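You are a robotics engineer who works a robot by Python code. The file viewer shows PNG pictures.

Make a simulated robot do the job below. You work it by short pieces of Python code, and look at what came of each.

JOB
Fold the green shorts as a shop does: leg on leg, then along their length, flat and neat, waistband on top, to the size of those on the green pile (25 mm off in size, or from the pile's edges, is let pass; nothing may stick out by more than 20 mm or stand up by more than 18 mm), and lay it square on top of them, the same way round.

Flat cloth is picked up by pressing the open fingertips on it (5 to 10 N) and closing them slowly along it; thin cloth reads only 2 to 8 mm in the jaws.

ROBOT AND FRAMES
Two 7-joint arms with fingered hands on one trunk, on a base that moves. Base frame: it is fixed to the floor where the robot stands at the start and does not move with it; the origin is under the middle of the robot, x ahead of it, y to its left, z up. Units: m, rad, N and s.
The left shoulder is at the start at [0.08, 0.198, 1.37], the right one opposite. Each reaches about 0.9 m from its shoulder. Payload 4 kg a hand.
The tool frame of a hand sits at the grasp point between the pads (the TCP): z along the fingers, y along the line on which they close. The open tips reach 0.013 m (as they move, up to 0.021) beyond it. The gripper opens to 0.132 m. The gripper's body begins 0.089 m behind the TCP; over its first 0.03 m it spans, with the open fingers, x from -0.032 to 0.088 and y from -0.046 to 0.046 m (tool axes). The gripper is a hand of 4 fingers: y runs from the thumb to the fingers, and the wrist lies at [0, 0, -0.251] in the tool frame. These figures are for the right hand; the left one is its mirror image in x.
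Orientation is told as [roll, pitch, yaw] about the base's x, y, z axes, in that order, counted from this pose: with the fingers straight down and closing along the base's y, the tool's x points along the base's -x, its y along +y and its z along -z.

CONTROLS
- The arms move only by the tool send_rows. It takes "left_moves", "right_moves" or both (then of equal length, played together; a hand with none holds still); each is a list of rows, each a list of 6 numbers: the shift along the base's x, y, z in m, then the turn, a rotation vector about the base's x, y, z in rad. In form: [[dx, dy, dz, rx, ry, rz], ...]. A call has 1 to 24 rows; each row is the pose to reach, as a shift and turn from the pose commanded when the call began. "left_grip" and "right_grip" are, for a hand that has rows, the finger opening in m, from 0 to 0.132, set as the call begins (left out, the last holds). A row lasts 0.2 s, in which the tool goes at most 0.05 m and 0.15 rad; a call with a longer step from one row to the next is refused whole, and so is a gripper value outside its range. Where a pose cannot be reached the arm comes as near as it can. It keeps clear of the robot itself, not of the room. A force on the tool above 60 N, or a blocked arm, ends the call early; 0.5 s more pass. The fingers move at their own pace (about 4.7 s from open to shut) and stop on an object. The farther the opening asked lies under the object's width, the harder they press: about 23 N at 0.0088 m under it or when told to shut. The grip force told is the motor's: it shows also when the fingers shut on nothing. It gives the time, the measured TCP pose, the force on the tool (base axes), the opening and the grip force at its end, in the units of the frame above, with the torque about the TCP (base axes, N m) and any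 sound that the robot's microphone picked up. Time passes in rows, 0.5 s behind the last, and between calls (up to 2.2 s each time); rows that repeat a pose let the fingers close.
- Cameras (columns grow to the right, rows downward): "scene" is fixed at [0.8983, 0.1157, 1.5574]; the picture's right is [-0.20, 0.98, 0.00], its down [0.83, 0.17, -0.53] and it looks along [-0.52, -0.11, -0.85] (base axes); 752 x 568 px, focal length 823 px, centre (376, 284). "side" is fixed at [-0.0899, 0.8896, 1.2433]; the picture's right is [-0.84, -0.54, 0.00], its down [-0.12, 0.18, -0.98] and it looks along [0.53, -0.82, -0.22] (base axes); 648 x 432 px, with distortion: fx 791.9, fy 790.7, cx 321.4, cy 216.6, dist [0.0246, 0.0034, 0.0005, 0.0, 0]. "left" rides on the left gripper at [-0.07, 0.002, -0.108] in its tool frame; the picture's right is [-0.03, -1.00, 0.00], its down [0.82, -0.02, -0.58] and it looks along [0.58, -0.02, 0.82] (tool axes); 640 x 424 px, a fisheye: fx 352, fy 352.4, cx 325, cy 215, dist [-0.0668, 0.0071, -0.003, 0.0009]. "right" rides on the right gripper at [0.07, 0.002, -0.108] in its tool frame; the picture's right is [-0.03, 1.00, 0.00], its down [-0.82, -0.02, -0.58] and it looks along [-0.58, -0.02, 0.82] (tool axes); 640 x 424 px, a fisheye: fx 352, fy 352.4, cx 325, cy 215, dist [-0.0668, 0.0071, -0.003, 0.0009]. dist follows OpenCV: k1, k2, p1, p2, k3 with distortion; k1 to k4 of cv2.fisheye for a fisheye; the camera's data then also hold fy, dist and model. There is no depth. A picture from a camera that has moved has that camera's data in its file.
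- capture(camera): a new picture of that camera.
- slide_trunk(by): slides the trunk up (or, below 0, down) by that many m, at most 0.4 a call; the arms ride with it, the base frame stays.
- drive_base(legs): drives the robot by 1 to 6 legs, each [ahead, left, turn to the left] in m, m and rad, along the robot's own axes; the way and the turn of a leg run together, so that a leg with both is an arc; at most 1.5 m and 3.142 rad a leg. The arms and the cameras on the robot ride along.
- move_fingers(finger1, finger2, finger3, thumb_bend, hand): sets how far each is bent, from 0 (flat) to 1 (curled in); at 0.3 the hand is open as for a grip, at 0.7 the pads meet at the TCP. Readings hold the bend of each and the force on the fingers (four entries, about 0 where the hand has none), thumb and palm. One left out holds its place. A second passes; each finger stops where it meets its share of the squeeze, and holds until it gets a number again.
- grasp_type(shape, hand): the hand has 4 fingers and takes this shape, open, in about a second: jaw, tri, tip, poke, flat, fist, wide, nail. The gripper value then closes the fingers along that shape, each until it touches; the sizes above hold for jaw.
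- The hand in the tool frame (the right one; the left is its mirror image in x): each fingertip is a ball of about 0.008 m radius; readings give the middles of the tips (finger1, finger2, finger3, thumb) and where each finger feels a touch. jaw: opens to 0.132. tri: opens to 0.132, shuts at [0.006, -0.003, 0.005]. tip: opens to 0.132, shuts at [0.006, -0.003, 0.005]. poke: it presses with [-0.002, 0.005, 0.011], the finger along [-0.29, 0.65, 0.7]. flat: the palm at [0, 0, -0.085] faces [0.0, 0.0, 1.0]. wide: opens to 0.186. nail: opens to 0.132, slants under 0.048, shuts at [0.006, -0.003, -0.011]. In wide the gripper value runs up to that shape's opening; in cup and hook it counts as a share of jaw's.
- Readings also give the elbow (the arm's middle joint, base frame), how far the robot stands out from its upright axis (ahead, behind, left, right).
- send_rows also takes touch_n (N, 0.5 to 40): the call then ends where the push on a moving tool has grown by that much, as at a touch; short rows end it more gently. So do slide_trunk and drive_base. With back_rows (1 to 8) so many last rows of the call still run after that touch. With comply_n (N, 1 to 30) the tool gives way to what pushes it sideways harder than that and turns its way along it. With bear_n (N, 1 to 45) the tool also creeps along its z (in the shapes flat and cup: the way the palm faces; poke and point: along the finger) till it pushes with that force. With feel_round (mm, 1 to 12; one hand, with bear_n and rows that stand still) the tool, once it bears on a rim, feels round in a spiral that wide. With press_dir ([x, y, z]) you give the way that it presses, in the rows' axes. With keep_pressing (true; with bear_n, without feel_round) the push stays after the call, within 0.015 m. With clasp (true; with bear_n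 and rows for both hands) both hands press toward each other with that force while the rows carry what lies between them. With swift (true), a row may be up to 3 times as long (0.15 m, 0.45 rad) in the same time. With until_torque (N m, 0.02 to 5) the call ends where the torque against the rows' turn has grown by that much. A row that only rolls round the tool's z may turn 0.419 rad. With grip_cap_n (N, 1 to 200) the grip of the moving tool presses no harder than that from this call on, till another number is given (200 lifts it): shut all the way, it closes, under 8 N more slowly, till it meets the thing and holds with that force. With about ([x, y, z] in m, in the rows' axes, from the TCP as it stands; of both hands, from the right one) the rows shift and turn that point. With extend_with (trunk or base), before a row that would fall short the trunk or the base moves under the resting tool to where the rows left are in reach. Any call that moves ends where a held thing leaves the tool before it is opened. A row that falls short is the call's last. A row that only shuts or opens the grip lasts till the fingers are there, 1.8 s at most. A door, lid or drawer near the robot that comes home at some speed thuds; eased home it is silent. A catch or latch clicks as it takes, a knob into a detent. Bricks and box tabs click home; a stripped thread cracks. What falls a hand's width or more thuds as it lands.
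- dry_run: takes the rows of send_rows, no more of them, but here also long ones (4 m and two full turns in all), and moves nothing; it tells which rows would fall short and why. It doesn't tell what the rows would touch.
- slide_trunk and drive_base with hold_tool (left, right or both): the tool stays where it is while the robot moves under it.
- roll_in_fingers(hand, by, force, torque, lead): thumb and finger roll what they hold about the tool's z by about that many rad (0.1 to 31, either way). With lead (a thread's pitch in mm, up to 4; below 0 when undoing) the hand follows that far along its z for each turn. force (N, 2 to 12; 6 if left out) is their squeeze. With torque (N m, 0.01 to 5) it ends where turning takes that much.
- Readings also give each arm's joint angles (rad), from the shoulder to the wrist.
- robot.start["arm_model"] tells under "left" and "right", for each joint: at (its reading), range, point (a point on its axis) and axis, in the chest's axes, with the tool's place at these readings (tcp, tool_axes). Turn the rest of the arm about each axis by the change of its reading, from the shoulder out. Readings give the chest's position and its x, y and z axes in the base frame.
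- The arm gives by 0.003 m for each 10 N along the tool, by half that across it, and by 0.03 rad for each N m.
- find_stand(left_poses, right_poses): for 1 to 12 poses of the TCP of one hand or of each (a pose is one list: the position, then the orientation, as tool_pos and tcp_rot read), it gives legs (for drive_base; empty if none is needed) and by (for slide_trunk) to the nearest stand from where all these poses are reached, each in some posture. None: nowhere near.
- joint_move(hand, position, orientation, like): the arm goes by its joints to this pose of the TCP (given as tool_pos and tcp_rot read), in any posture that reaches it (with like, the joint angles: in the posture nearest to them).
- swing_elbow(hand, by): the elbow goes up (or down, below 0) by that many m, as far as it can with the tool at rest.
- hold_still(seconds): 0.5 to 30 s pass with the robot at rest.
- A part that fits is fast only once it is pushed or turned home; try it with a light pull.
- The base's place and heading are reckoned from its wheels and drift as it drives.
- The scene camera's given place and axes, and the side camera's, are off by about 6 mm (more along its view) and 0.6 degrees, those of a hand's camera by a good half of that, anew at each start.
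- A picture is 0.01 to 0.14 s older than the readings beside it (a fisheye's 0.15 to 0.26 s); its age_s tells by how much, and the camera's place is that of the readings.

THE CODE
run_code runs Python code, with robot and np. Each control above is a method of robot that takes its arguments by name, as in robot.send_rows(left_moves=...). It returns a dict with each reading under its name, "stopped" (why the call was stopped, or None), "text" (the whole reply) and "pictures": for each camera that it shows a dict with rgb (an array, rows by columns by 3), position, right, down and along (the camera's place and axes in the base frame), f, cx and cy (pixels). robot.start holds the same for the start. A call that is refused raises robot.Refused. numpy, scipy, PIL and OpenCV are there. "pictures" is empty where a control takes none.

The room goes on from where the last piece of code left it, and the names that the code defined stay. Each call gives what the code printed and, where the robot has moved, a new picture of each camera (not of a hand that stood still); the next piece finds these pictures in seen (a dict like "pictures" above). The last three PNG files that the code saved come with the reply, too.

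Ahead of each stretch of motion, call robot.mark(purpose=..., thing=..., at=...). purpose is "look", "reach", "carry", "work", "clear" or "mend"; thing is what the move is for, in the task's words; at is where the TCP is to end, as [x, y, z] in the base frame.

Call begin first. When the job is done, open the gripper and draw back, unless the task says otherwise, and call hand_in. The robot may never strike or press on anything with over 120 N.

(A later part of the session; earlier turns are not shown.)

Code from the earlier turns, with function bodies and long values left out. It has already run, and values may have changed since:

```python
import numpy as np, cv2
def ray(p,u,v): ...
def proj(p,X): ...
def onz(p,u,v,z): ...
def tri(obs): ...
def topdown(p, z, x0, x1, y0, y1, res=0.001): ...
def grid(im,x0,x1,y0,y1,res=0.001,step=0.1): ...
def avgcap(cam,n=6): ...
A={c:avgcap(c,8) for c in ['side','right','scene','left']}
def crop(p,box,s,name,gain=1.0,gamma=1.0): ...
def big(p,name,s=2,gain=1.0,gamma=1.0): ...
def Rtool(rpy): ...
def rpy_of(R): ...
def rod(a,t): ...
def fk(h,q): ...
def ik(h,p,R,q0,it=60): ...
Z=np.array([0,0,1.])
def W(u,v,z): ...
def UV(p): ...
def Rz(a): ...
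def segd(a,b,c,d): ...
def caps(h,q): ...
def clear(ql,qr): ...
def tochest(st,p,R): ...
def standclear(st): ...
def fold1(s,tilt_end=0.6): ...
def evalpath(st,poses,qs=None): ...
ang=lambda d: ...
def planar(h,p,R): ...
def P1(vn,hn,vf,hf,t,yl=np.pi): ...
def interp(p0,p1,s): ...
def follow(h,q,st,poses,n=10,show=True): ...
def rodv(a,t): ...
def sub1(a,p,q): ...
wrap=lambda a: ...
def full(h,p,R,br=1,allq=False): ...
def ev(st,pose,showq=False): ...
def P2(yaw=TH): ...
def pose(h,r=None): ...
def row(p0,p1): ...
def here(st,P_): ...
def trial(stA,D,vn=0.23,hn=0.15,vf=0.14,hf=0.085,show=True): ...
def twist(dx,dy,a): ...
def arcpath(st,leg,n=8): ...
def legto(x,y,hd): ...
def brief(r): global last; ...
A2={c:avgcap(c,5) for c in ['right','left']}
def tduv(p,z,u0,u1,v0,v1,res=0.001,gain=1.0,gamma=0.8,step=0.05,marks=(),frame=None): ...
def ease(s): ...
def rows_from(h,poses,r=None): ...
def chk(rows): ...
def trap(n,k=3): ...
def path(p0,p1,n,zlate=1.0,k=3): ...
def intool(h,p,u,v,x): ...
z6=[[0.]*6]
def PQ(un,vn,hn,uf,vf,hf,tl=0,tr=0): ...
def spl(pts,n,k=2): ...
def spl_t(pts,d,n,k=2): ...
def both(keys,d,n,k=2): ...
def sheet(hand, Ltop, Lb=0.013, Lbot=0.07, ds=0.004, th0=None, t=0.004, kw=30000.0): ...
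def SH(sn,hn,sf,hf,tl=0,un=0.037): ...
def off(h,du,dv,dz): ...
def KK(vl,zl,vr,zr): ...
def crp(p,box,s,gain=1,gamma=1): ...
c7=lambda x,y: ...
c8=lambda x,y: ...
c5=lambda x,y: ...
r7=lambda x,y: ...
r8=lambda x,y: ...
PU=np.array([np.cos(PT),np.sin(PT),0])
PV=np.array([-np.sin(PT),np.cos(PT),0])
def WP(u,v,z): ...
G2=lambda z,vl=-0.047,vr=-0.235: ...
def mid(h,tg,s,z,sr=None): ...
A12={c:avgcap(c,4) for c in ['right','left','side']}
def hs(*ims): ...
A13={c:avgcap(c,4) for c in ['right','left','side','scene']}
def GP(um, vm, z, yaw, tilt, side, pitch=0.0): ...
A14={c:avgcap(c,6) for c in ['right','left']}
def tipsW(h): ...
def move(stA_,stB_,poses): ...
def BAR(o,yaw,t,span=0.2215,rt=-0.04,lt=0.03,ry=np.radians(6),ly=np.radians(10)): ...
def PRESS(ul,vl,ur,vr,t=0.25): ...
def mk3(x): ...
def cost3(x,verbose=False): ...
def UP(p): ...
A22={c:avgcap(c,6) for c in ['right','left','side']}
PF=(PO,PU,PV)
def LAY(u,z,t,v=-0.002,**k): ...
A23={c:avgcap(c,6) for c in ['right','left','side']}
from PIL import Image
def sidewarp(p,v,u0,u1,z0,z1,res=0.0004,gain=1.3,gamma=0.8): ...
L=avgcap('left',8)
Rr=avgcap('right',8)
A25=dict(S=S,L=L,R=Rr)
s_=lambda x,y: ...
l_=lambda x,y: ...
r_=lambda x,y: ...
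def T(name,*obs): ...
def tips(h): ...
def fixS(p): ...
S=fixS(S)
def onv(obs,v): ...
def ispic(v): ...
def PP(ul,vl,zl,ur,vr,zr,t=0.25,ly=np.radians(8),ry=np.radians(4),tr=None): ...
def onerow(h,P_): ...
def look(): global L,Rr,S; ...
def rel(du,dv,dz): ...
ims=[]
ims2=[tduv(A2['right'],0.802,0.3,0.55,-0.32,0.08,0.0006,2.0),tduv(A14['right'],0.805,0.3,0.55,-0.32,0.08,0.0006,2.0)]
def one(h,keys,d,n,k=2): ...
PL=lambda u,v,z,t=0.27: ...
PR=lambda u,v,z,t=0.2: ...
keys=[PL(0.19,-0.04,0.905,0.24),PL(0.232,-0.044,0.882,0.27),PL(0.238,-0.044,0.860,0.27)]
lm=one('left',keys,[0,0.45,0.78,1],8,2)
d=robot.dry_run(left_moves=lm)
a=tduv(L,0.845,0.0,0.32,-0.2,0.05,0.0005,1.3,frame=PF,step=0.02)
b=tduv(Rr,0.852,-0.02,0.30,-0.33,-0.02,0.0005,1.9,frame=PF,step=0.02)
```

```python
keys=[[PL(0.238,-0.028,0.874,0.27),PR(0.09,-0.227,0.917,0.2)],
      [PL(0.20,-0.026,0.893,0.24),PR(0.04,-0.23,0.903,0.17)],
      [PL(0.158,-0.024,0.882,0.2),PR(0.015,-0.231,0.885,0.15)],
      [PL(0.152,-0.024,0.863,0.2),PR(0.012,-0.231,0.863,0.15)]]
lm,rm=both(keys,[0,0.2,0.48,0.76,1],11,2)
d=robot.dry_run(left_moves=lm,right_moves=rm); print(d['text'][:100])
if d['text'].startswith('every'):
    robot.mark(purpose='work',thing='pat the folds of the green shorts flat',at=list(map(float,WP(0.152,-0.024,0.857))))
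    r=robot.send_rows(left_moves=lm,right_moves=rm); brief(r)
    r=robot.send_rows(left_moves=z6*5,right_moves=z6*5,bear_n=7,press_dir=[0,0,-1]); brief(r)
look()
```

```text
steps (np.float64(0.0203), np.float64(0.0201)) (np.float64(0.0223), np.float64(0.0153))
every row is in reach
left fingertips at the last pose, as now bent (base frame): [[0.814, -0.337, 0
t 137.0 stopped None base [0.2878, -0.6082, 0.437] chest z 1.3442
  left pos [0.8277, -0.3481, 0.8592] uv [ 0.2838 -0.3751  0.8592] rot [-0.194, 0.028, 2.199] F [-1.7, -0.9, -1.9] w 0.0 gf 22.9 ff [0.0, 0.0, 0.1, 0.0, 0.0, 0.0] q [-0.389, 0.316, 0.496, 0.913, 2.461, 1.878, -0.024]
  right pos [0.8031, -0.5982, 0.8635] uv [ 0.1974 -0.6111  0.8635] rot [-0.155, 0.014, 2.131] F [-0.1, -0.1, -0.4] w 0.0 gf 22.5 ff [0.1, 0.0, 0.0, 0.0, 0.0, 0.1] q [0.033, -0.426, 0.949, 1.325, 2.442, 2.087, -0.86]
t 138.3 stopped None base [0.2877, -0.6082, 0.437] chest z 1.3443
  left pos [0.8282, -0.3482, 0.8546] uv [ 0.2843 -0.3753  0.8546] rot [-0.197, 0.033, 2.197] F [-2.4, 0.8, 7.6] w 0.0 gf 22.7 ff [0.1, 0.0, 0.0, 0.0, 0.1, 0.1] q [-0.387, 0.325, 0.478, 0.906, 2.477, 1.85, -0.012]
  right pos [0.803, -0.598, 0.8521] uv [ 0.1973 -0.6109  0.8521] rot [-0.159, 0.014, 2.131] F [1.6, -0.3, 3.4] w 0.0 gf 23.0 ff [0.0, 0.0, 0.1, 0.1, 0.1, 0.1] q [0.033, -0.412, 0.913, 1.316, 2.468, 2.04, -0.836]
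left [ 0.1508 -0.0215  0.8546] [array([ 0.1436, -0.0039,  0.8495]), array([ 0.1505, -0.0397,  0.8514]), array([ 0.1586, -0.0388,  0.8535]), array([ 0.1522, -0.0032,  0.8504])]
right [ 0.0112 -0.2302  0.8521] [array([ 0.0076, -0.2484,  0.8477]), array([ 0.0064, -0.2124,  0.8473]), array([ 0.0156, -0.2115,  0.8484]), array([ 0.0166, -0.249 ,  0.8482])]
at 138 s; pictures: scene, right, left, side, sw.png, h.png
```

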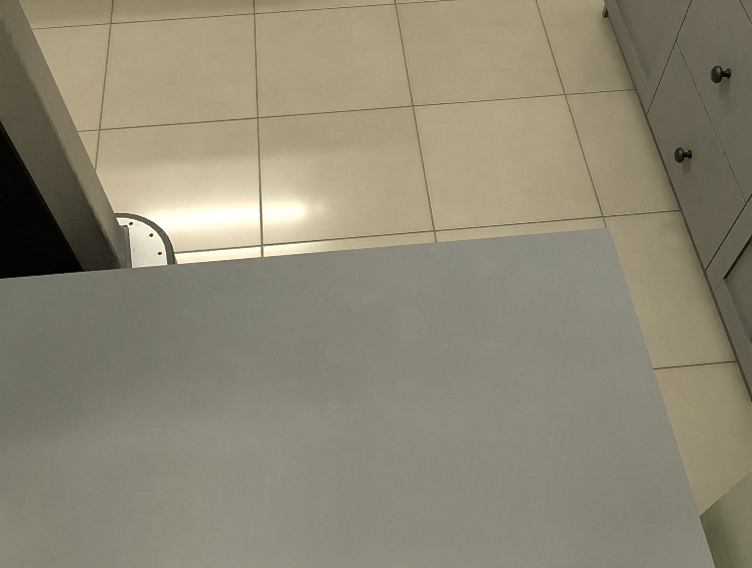

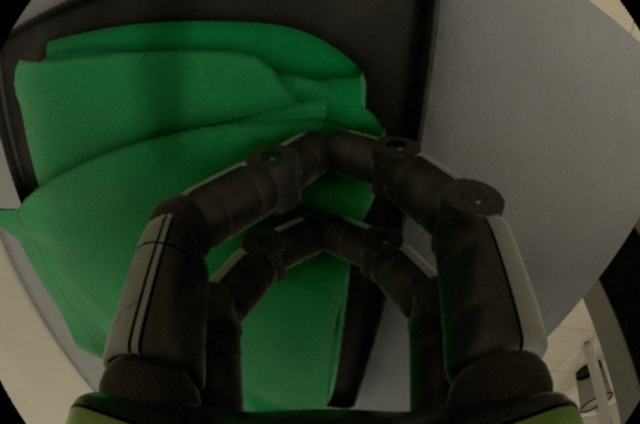

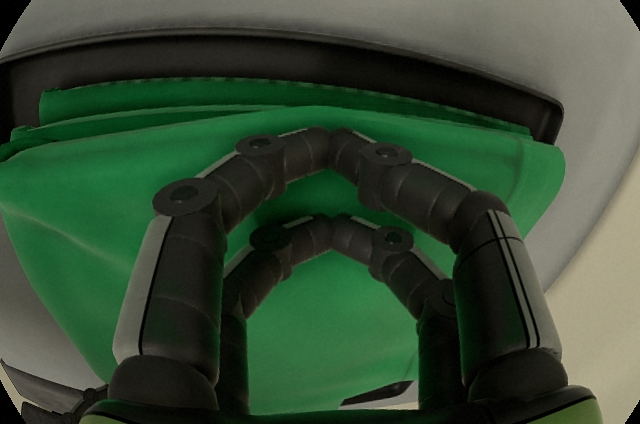

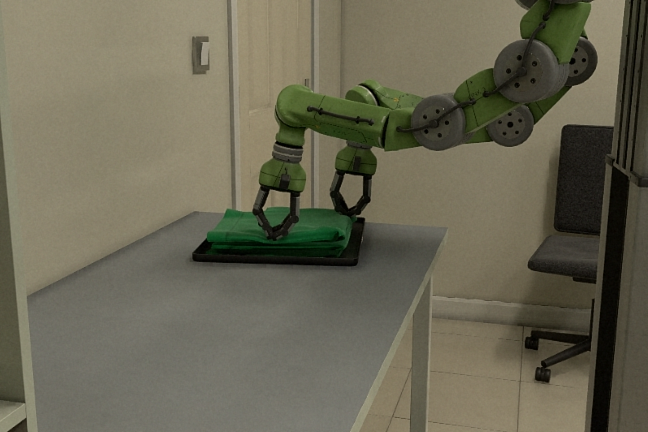

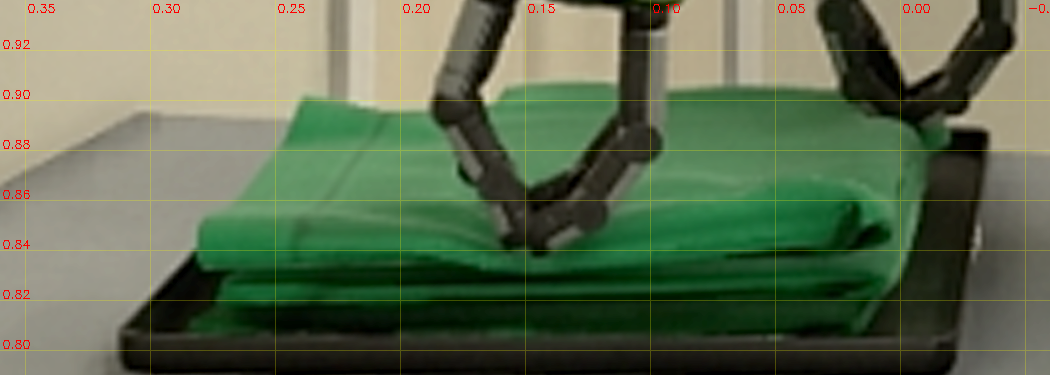

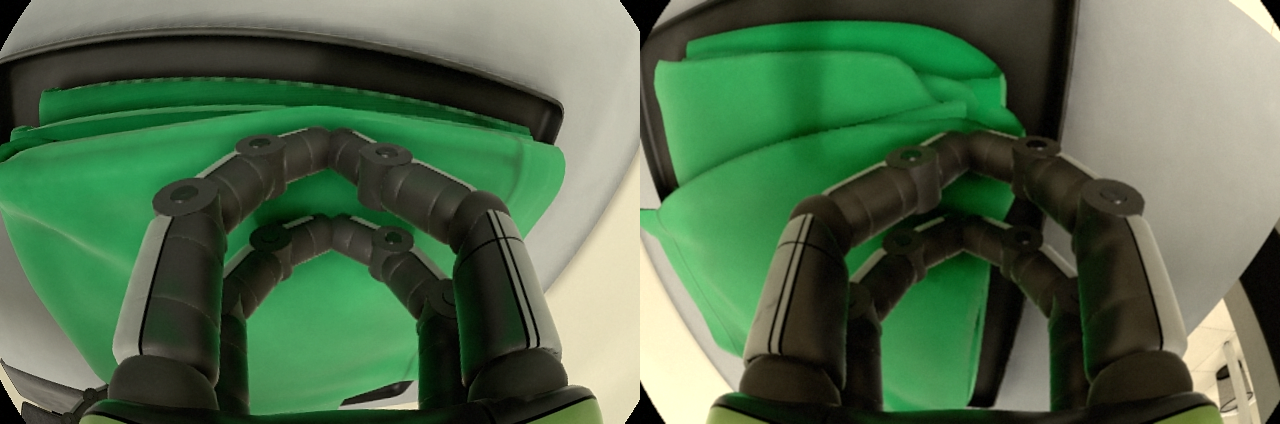

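```python
keys=[[PL(0.149,-0.022,0.872,0.2),PR(0.014,-0.23,0.872,0.15)],
      [PL(0.115,-0.025,0.893,0.19),PR(0.08,-0.215,0.90,0.19)],
      [PL(0.075,-0.028,0.896,0.17),PR(0.19,-0.185,0.90,0.26)],
      [PL(0.040,-0.029,0.885,0.15),PR(0.255,-0.169,0.883,0.29)],
      [PL(0.035,-0.029,0.866,0.15),PR(0.264,-0.168,0.861,0.29)]]
lm,rm=both(keys,[0,0.13,0.36,0.6,0.82,1],14,2)
d=robot.dry_run(left_moves=lm,right_moves=rm); print(d['text'][:100])
print((np.array(lm)[:,:3]@np.array([PU,PV,Z]).T+UP(pose('left')[0])).round(3)); print((np.array(rm)[:,:3]@np.array([PU,PV,Z]).T+UP(pose('right')[0])).round(3))
if d['text'].startswith('every'):
    robot.mark(purpose='work',thing='pat the fold and the waistband corner of the green shorts flat',at=list(map(float,WP(0.035,-0.029,0.857))))
    r=robot.send_rows(left_moves=lm,right_moves=rm); brief(r)
    g=[0,0,0,0.25,0.6,1,1]
    r=robot.send_rows(left_moves=z6*len(g),right_moves=[rel(-0.003*x,-0.006*x,0) for x in g],bear_n=6,press_dir=[0,0,-1]); brief(r)
look()
```

```text
steps (np.float64(0.0168), np.float64(0.0093)) (np.float64(0.0431), np.float64(0.0275))
every row is in reach
left fingertips at the last pose, as now bent (base frame): [[0.715, -0.398, 0
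[[ 0.151 -0.022  0.859]
 [ 0.15  -0.022  0.866]
 [ 0.147 -0.022  0.876]
 [ 0.135 -0.023  0.886]
 [ 0.119 -0.025  0.892]
 [ 0.106 -0.026  0.894]
 [ 0.092 -0.027  0.895]
 [ 0.078 -0.028  0.896]
 [ 0.063 -0.028  0.895]
 [ 0.047 -0.029  0.89 ]
 [ 0.039 -0.029  0.884]
 [ 0.036 -0.029  0.876]
 [ 0.035 -0.029  0.87 ]
 [ 0.035 -0.029  0.866]]
[[ 0.011 -0.23   0.857]
 [ 0.012 -0.23   0.865]
 [ 0.018 -0.229  0.877]
 [ 0.04  -0.224  0.891]
 [ 0.07  -0.217  0.899]
 [ 0.103 -0.209  0.9  ]
 [ 0.145 -0.197  0.9  ]
 [ 0.184 -0.187  0.9  ]
 [ 0.215 -0.179  0.898]
 [ 0.242 -0.172  0.89 ]
 [ 0.256 -0.169  0.882]
 [ 0.262 -0.168  0.872]
 [ 0.264 -0.168  0.865]
 [ 0.264 -0.168  0.861]]
t 141.5 stopped None base [0.2878, -0.6082, 0.437] chest z 1.3442
  left pos [0.7292, -0.4091, 0.8625] uv [ 0.1732 -0.4095  0.8625] rot [-0.15, 0.017, 2.201] F [-0.7, 0.5, -1.3] w 0.0 gf 22.8 ff [0.0, 0.0, 0.0, 0.1, 0.0, 0.0] q [-0.515, -0.079, 0.709, 1.222, 2.318, 2.136, -0.052]
  right pos [0.9978, -0.4236, 0.8585] uv [ 0.4296 -0.4908  0.8585] rot [-0.281, 0.016, 2.122] F [1.3, -0.7, 0.0] w 0.0 gf 22.6 ff [0.0, 0.1, 0.1, 0.1, 0.1, 0.1] q [-0.105, 0.709, 0.265, 0.552, 2.702, 1.473, -0.429]
t 143.2 stopped None base [0.2878, -0.6081, 0.437] chest z 1.3442
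  left pos [0.7296, -0.4089, 0.8589] uv [ 0.1736 -0.4094  0.8589] rot [-0.152, 0.017, 2.201] F [-0.2, 0.0, 5.5] w 0.0 gf 23.1 ff [0.1, 0.0, 0.1, 0.0, 0.0, 0.1] q [-0.517, -0.072, 0.695, 1.216, 2.327, 2.119, -0.04]
  right pos [0.9976, -0.4283, 0.8541] uv [ 0.4282 -0.4953  0.8541] rot [-0.286, 0.01, 2.121] F [0.8, 2.7, 4.4] w 0.0 gf 22.6 ff [0.1, 0.0, 0.0, 0.1, 0.0, 0.0] q [-0.094, 0.698, 0.26, 0.559, 2.716, 1.457, -0.435]
left [ 0.0352 -0.0288  0.8589] [array([ 0.0277, -0.0111,  0.8543]), array([ 0.0332, -0.0472,  0.8545]), array([ 0.0436, -0.0457,  0.8565]), array([ 0.0366, -0.0111,  0.8553])]
right [ 0.2627 -0.1717  0.8541] [array([ 0.2595, -0.1898,  0.8491]), array([ 0.2598, -0.1543,  0.8498]), array([ 0.2677, -0.153 ,  0.8512]), array([ 0.2684, -0.1906,  0.8507])]
at 143 s; pictures: scene, right, left, side, sw.png, h.png
```

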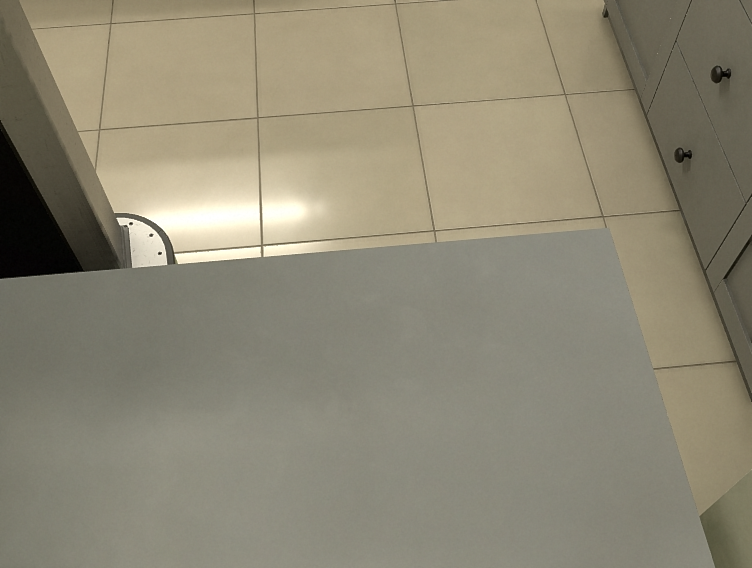

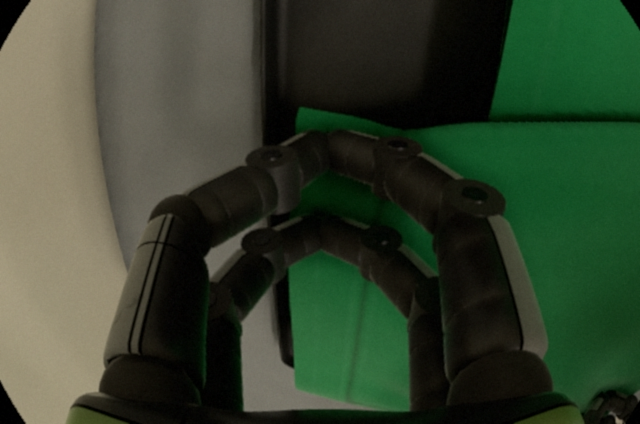

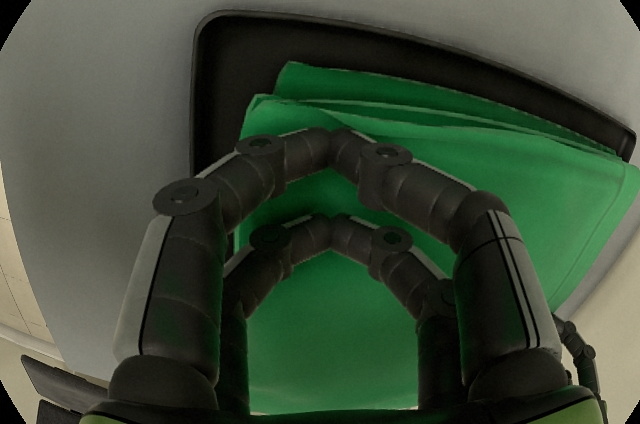

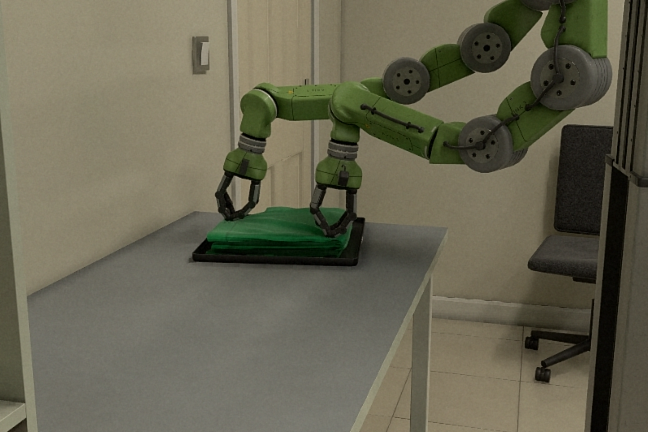

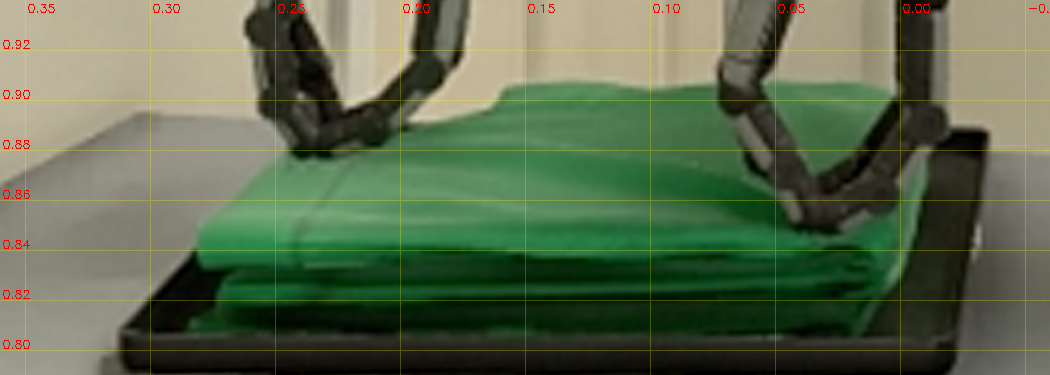

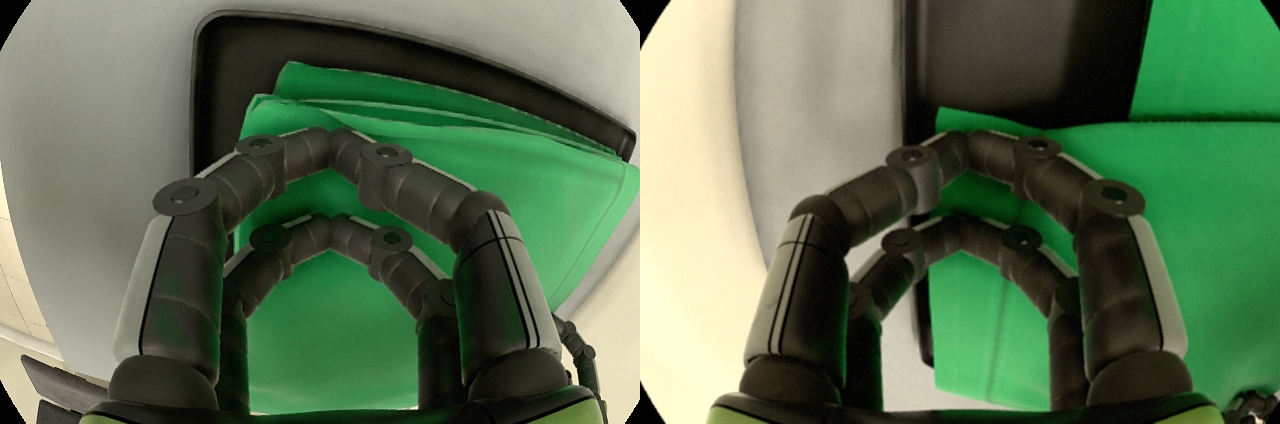

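```python
keys=[[PL(0.035,-0.029,0.88,0.15),PR(0.26,-0.172,0.876,0.29)],
      [PL(0.032,-0.029,0.92,0.15),PR(0.21,-0.19,0.922,0.25)],
      [PL(0.03,-0.028,0.965,0.15),PR(0.09,-0.235,0.965,0.17)]]
lm,rm=both(keys,[0,0.2,0.52,1],10,2)
d=robot.dry_run(left_moves=lm,right_moves=rm); print(d['text'][:100])
if d['text'].startswith('every'):
    robot.mark(purpose='clear',thing='folded green shorts on the green pile',at=list(map(float,keys[-1][0][0])))
    r=robot.send_rows(left_moves=lm,right_moves=rm); brief(r)
look()
A30=dict(S=S,L=L,R=Rr)
crop(S,(190,195,370,270),7,'s.png',1.4,0.9)
```

```text
steps (np.float64(0.0163), np.float64(0.0032)) (np.float64(0.0368), np.float64(0.0215))
every row is in reach
left fingertips at the last pose, as now bent (base frame): [[0.71, -0.399, 0.
t 145.7 stopped None base [0.2878, -0.6082, 0.437] chest z 1.3442
  left pos [0.7241, -0.4108, 0.9611] uv [ 0.1678 -0.4099  0.9611] rot [-0.143, 0.024, 2.201] F [-0.6, 1.1, -3.3] w 0.0008 gf 2.8 ff [0.0, 0.0, 0.0, 0.1, 0.0, 0.1] q [-0.515, -0.147, 1.019, 1.192, 2.065, 2.515, -0.325]
  right pos [0.8749, -0.5675, 0.9615] uv [ 0.2746 -0.5993  0.9615] rot [-0.171, 0.019, 2.133] F [-0.3, 2.5, -1.1] w 0.0022 gf 0.1 ff [0.1, 0.0, 0.0, 0.1, 0.0, 0.0] q [0.033, -0.143, 1.087, 1.084, 2.272, 2.353, -1.03]
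left [ 0.0295 -0.0279  0.9611] [array([ 0.0211, -0.011 ,  0.955 ]), array([ 0.0253, -0.0462,  0.9561]), array([ 0.0391, -0.0449,  0.9587]), array([ 0.0335, -0.0096,  0.9578])]
right [ 0.089  -0.237   0.9615] [array([ 0.0835, -0.2553,  0.9561]), array([ 0.0811, -0.2195,  0.955 ]), array([ 0.097 , -0.2189,  0.9568]), array([ 0.0995, -0.2555,  0.9584])]
at 146 s; pictures: scene, right, left, side, sw.png, h.png, s.png
```

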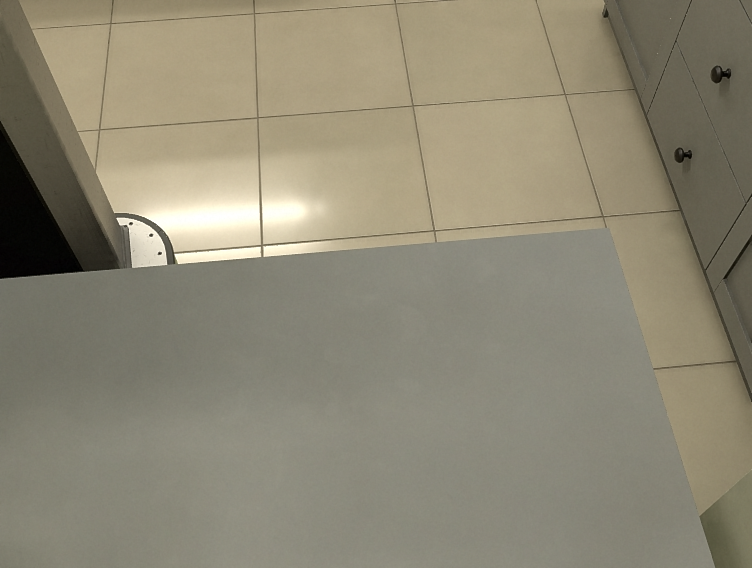

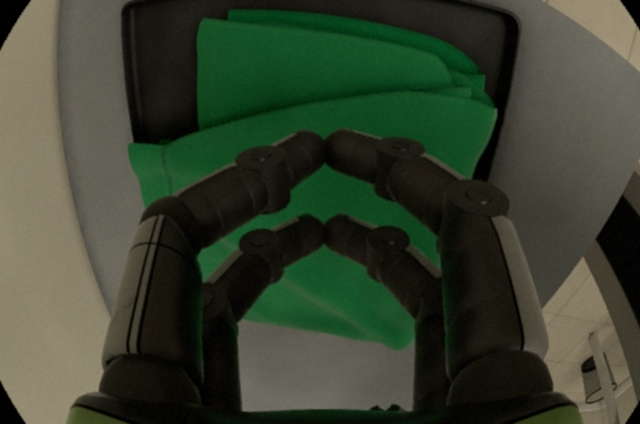

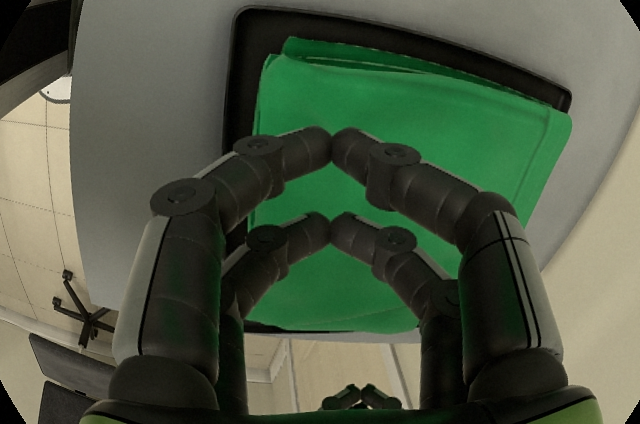

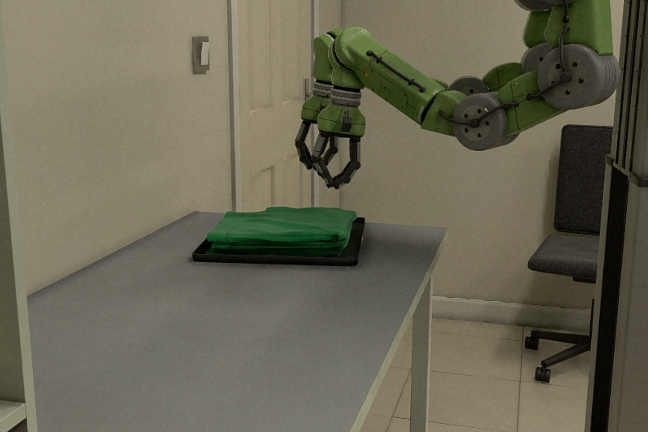

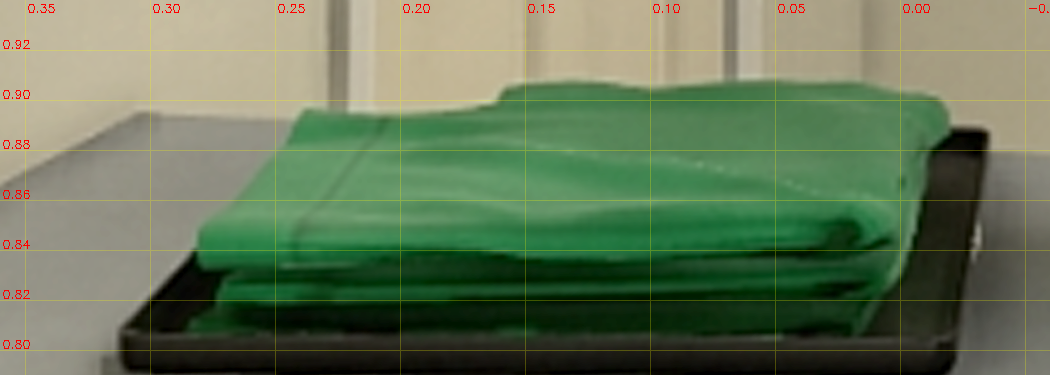

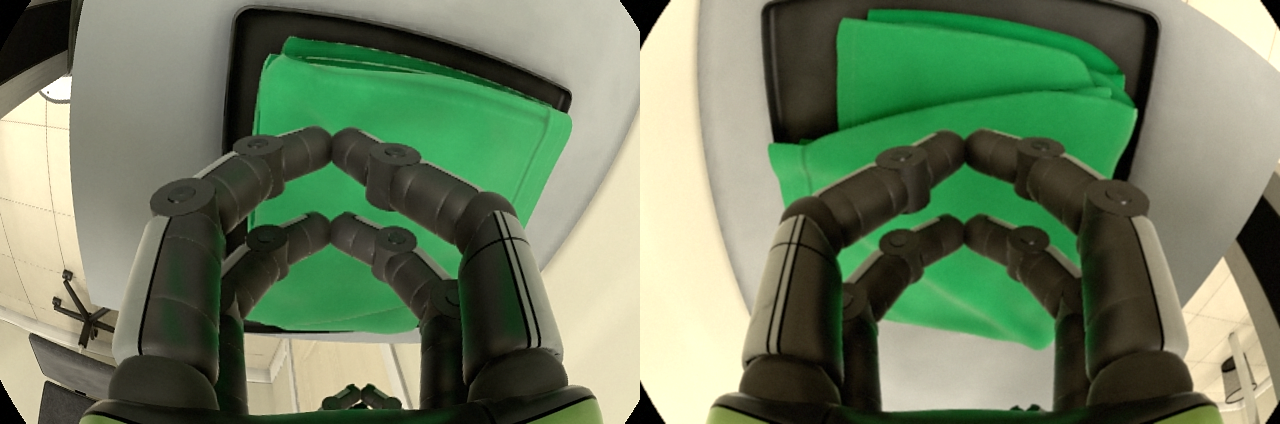

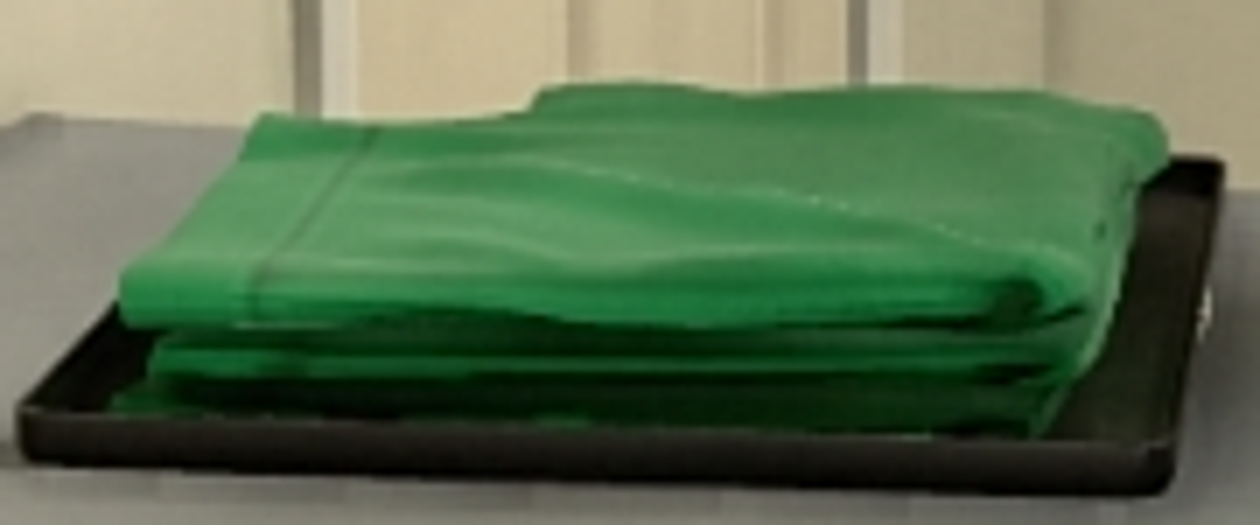

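```python
S=fixS(avgcap('side',16)); L=avgcap('left',8); Rr=avgcap('right',10); A30=dict(S=S,L=L,R=Rr)
a=tduv(L,0.85,-0.04,0.32,-0.3,0.05,0.0006,1.3,frame=PF)
b=tduv(Rr,0.85,-0.04,0.32,-0.34,0.03,0.0006,1.9,frame=PF)
Image.fromarray(np.hstack([a,b])).save('td.png')
def enh(p,box,s,name,lo,hi):
    g=np.array(Image.fromarray(p['rgb']).crop(box).resize(((box[2]-box[0])*s,(box[3]-box[1])*s),Image.BICUBIC)).astype(float)
    Image.fromarray((np.clip((g-lo)/(hi-lo),0,1)*255).astype(np.uint8)).save(name)
enh(L,(200,20,590,370),3,'l.png',10,170); enh(Rr,(110,0,530,370),3,'r.png',5,110)
```

```text
at 146 s; pictures: td.png, l.png, r.png
```

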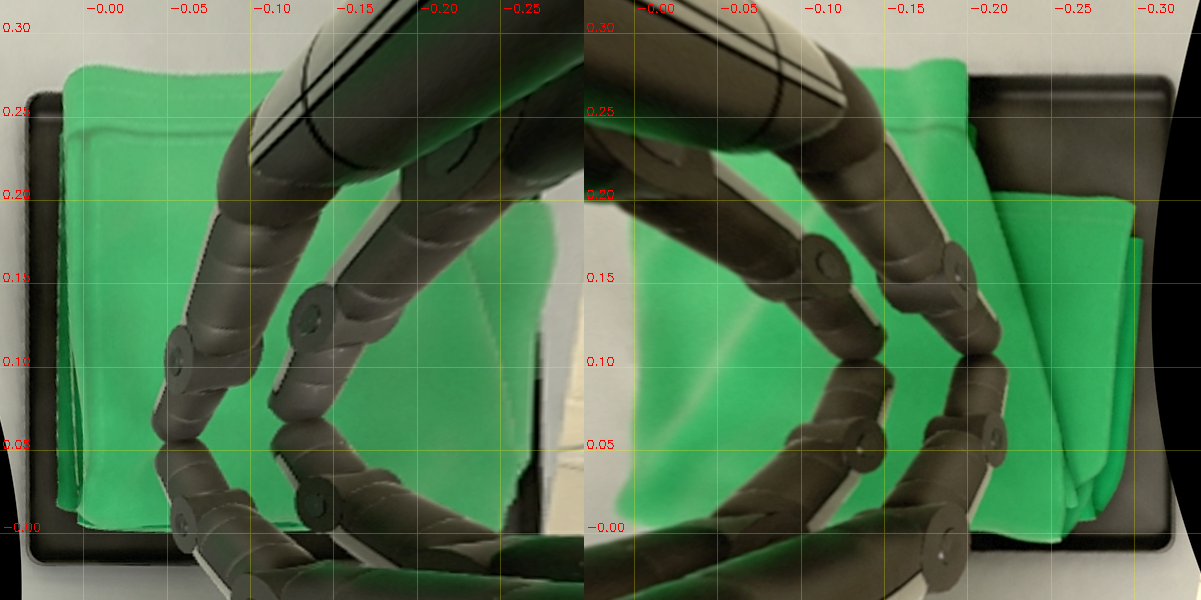

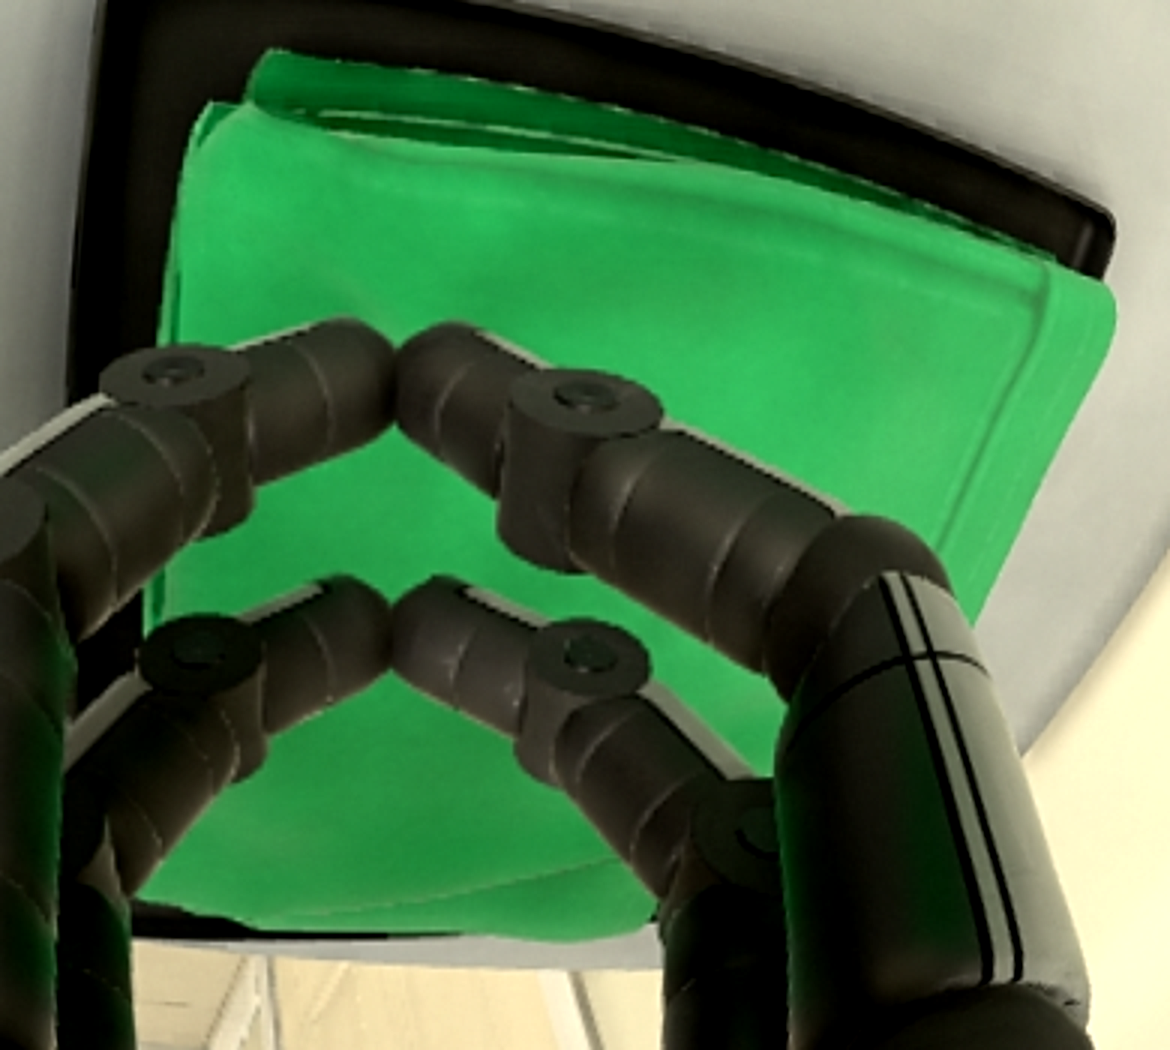

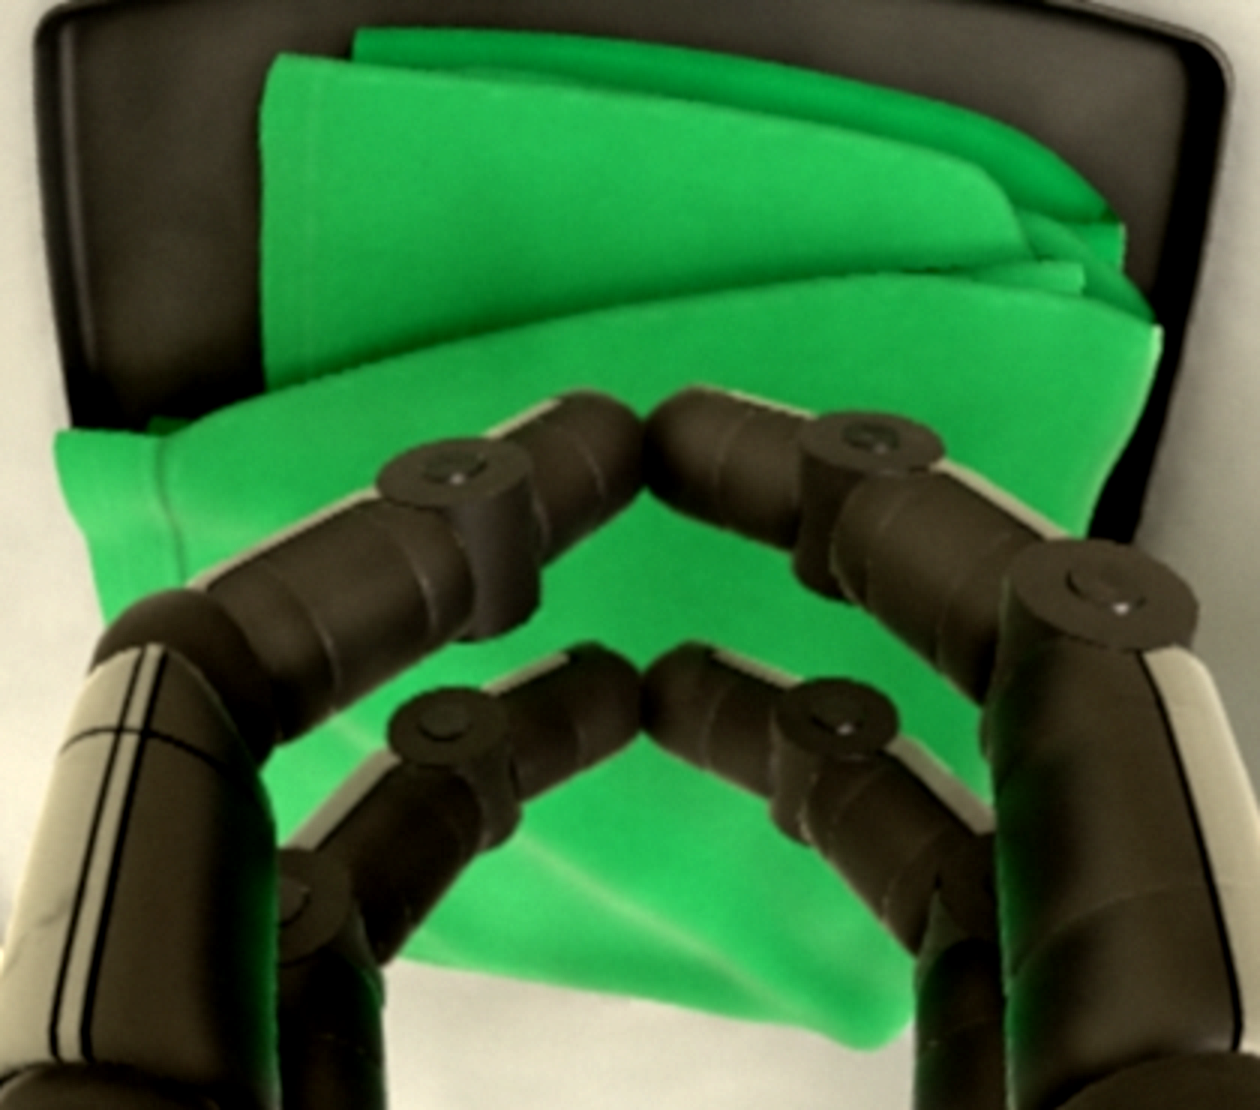

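```python
s_=lambda x,y:(S,190+x/7-0.5,195+y/7-0.5)
l_=lambda x,y:(L,200+x/3-0.5,20+y/3-0.5)
r_=lambda x,y:(Rr,110+x/3-0.5,0+y/3-0.5)
T('waist corner',s_(262,113),r_(55,433))
T('waistband line right',s_(378,127),r_(160,436))
T('near right corner',s_(1168,140),r_(1160,327))
T('waist left top',s_(122,268),l_(1116,305))
T('waist left apex',s_(120,300),l_(1104,282))
T('near left',s_(1088,310),l_(192,150))
T('pile near left',s_(1078,352),l_(210,103))
T('pile low near left',s_(1032,425),l_(272,50))
T('tray far left',s_(20,410),l_(1114,215))
T('hem corner',s_(540,95),r_(278,55))
def onzz(obs,z):
    o,d=ray(*obs); return UP(o+d*(z-o[2])/d[2])
print('pile near right',onzz(r_(1123,225),0.834),'before',onzz((A25['R'],70+970/3-0.5,10+230/3-0.5),0.834))
print('pile hem',onzz(r_(355,30),0.822),'before',onzz((A25['R'],70+280/3-0.5,10+72/3-0.5),0.822))
print('tray corner',onzz(r_(1218,50),0.818),'before',onzz((A25['R'],70+1105/3-0.5,10+50/3-0.5),0.818))
# ridge: bright line of the right camera against that of the side camera
rl=[r_(340,720),r_(525,845),r_(620,905),r_(720,965),r_(800,1020)]
sl=np.array([(470,158),(560,166),(680,184),(780,192),(900,217),(1000,245)],float)
for o_ in rl:
    best=None
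    for x in np.arange(400,1040,4):
        y=np.interp(x,sl[:,0],sl[:,1]); X,res=tri([o_,s_(x,y)])
        if best is None or res[0]<best[1]: best=(X,res[0])
    print('ridge',UP(best[0]),best[1])
for x,y in ((470,158),(680,184),(780,192),(900,217)): print([onv(s_(x,y),v) for v in (-0.06,-0.09,-0.12,-0.15)])
print('right silhouette',[onv(s_(x,y),v) for x,y,v in ((900,86,-0.252),(1020,91,-0.255),(1120,110,-0.25),(630,82,-0.29))])
print('left edge top',[onv(s_(x,y),v) for x,y,v in ((450,235,-0.03),(800,250,-0.025),(950,258,-0.02),(200,252,-0.015))])
```

```text
waist corner [ 0.2775 -0.2009  0.8546] [0.0006, 0.0006]
waistband line right [ 0.2401 -0.2     0.851 ] [0.0007, 0.0007]
near right corner [-0.0092 -0.2533  0.8386] [0.0011, 0.0011]
waist left top [0.2736 0.0078 0.8546] [0.0019, 0.0019]
waist left apex [0.2734 0.0121 0.8464] [0.0019, 0.0019]
near left [ 0.0031 -0.0081  0.8457] [0.0008, 0.0008]
pile near left [0.0056 0.0009 0.8358] [0.001, 0.001]
pile low near left [0.0181 0.0124 0.8176] [0.0014, 0.0014]
tray far left [0.298  0.0335 0.82  ] [0.0015, 0.0015]
hem corner [ 0.2029 -0.3001  0.8395] [0.0, 0.0]
pile near right [ 0.0044 -0.2746  0.834 ] before [ 0.0027 -0.2749  0.834 ]
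pile hem [ 0.1903 -0.3047  0.822 ] before [ 0.1914 -0.3037  0.822 ]
tray corner [-0.0188 -0.3242  0.818 ] before [-0.0209 -0.3204  0.818 ]
ridge [ 0.1897 -0.119   0.8597] 0.0001
ridge [ 0.1349 -0.0851  0.8623] 0.0001
ridge [ 0.1055 -0.0681  0.8643] 0.0
ridge [ 0.0731 -0.0474  0.8647] 0.0002
ridge [ 0.0442 -0.0234  0.8645] 0.0001
[array([ 0.1863, -0.06  ,  0.874 ]), array([ 0.1914, -0.09  ,  0.867 ]), array([ 0.1965, -0.12  ,  0.8599]), array([ 0.2016, -0.15  ,  0.8528])]
[array([ 0.1245, -0.06  ,  0.8675]), array([ 0.1285, -0.09  ,  0.8602]), array([ 0.1324, -0.12  ,  0.853 ]), array([ 0.1363, -0.15  ,  0.8458])]
[array([ 0.0952, -0.06  ,  0.8657]), array([ 0.0985, -0.09  ,  0.8584]), array([ 0.1019, -0.12  ,  0.8511]), array([ 0.1052, -0.15  ,  0.8439])]
[array([ 0.0601, -0.06  ,  0.8589]), array([ 0.0628, -0.09  ,  0.8515]), array([ 0.0654, -0.12  ,  0.8441]), array([ 0.0681, -0.15  ,  0.8367])]
right silhouette [array([ 0.0771, -0.252 ,  0.8556]), array([ 0.0382, -0.255 ,  0.854 ]), array([ 0.0054, -0.25  ,  0.8494]), array([ 0.171 , -0.29  ,  0.8468])]
left edge top [array([ 0.1875, -0.03  ,  0.8582]), array([ 0.0857, -0.025 ,  0.8572]), array([ 0.0423, -0.02  ,  0.857 ]), array([ 0.2573, -0.015 ,  0.8555])]
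at 146 s; pictures: none, as the robot has not moved
```

```python
S22=fixS(A22['side'])
q_=lambda x,y:(S22,190+x/7-0.5,195+y/7-0.5)
print('pile left edge',onv(q_(153,355),0.005),onv(q_(1087,362),0.001))
print('pile right',onv(q_(279,198),-0.187),onv(q_(1141,155),-0.275))
# far edge of mine: right camera points against the side camera's outline
el=np.array([(262,113),(243,150),(205,195),(170,235),(122,268)],float)
for o_ in (r_(55,433),r_(62,490),r_(88,545),r_(100,610)):
    best=None
    for y in np.arange(113,268,1):
        x=np.interp(y,el[:,1],el[:,0]); X,res=tri([o_,s_(x,y)])
        if best is None or res[0]<best[1]: best=(X,res[0])
    print('far edge R',UP(best[0]),best[1])
for o_ in (l_(1116,320),l_(1100,385),l_(1050,480),l_(985,610)):
    best=None
    for y in np.arange(113,300,1):
        x=np.interp(y,el[:,1],el[:,0]); X,res=tri([o_,s_(x,y)])
        if best is None or res[0]<best[1]: best=(X,res[0])
    print('far edge L',UP(best[0]),best[1])
a=tduv(A23['left'],0.835,-0.03,0.31,-0.33,0.04,0.0006,1.3,frame=PF,step=0.02)
b=tduv(A23['right'],0.835,-0.03,0.31,-0.33,0.04,0.0006,1.9,frame=PF,step=0.02)
Image.fromarray(np.hstack([a,b])).save('td.png')
crop(S,(190,195,370,270),7,'s.png',1.4,0.9)
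```

```text
pile left edge [0.2673 0.005  0.8301] [0.002 0.001 0.833]
pile right [ 0.2694 -0.187   0.8297] [-0.0005 -0.275   0.8287]
far edge R [ 0.2775 -0.2009  0.8546] 0.0006
far edge R [ 0.2746 -0.1849  0.8587] 0.0012
far edge R [ 0.273  -0.1648  0.856 ] 0.0
far edge R [ 0.2674 -0.1473  0.8635] 0.0
far edge L [0.2759 0.0032 0.8526] 0.0
far edge L [ 0.2557 -0.0141  0.8719] 0.0
far edge L [ 0.2658 -0.0528  0.8606] 0.0
far edge L [ 0.2687 -0.106   0.8579] 0.0
at 146 s; pictures: td.png, s.png
```

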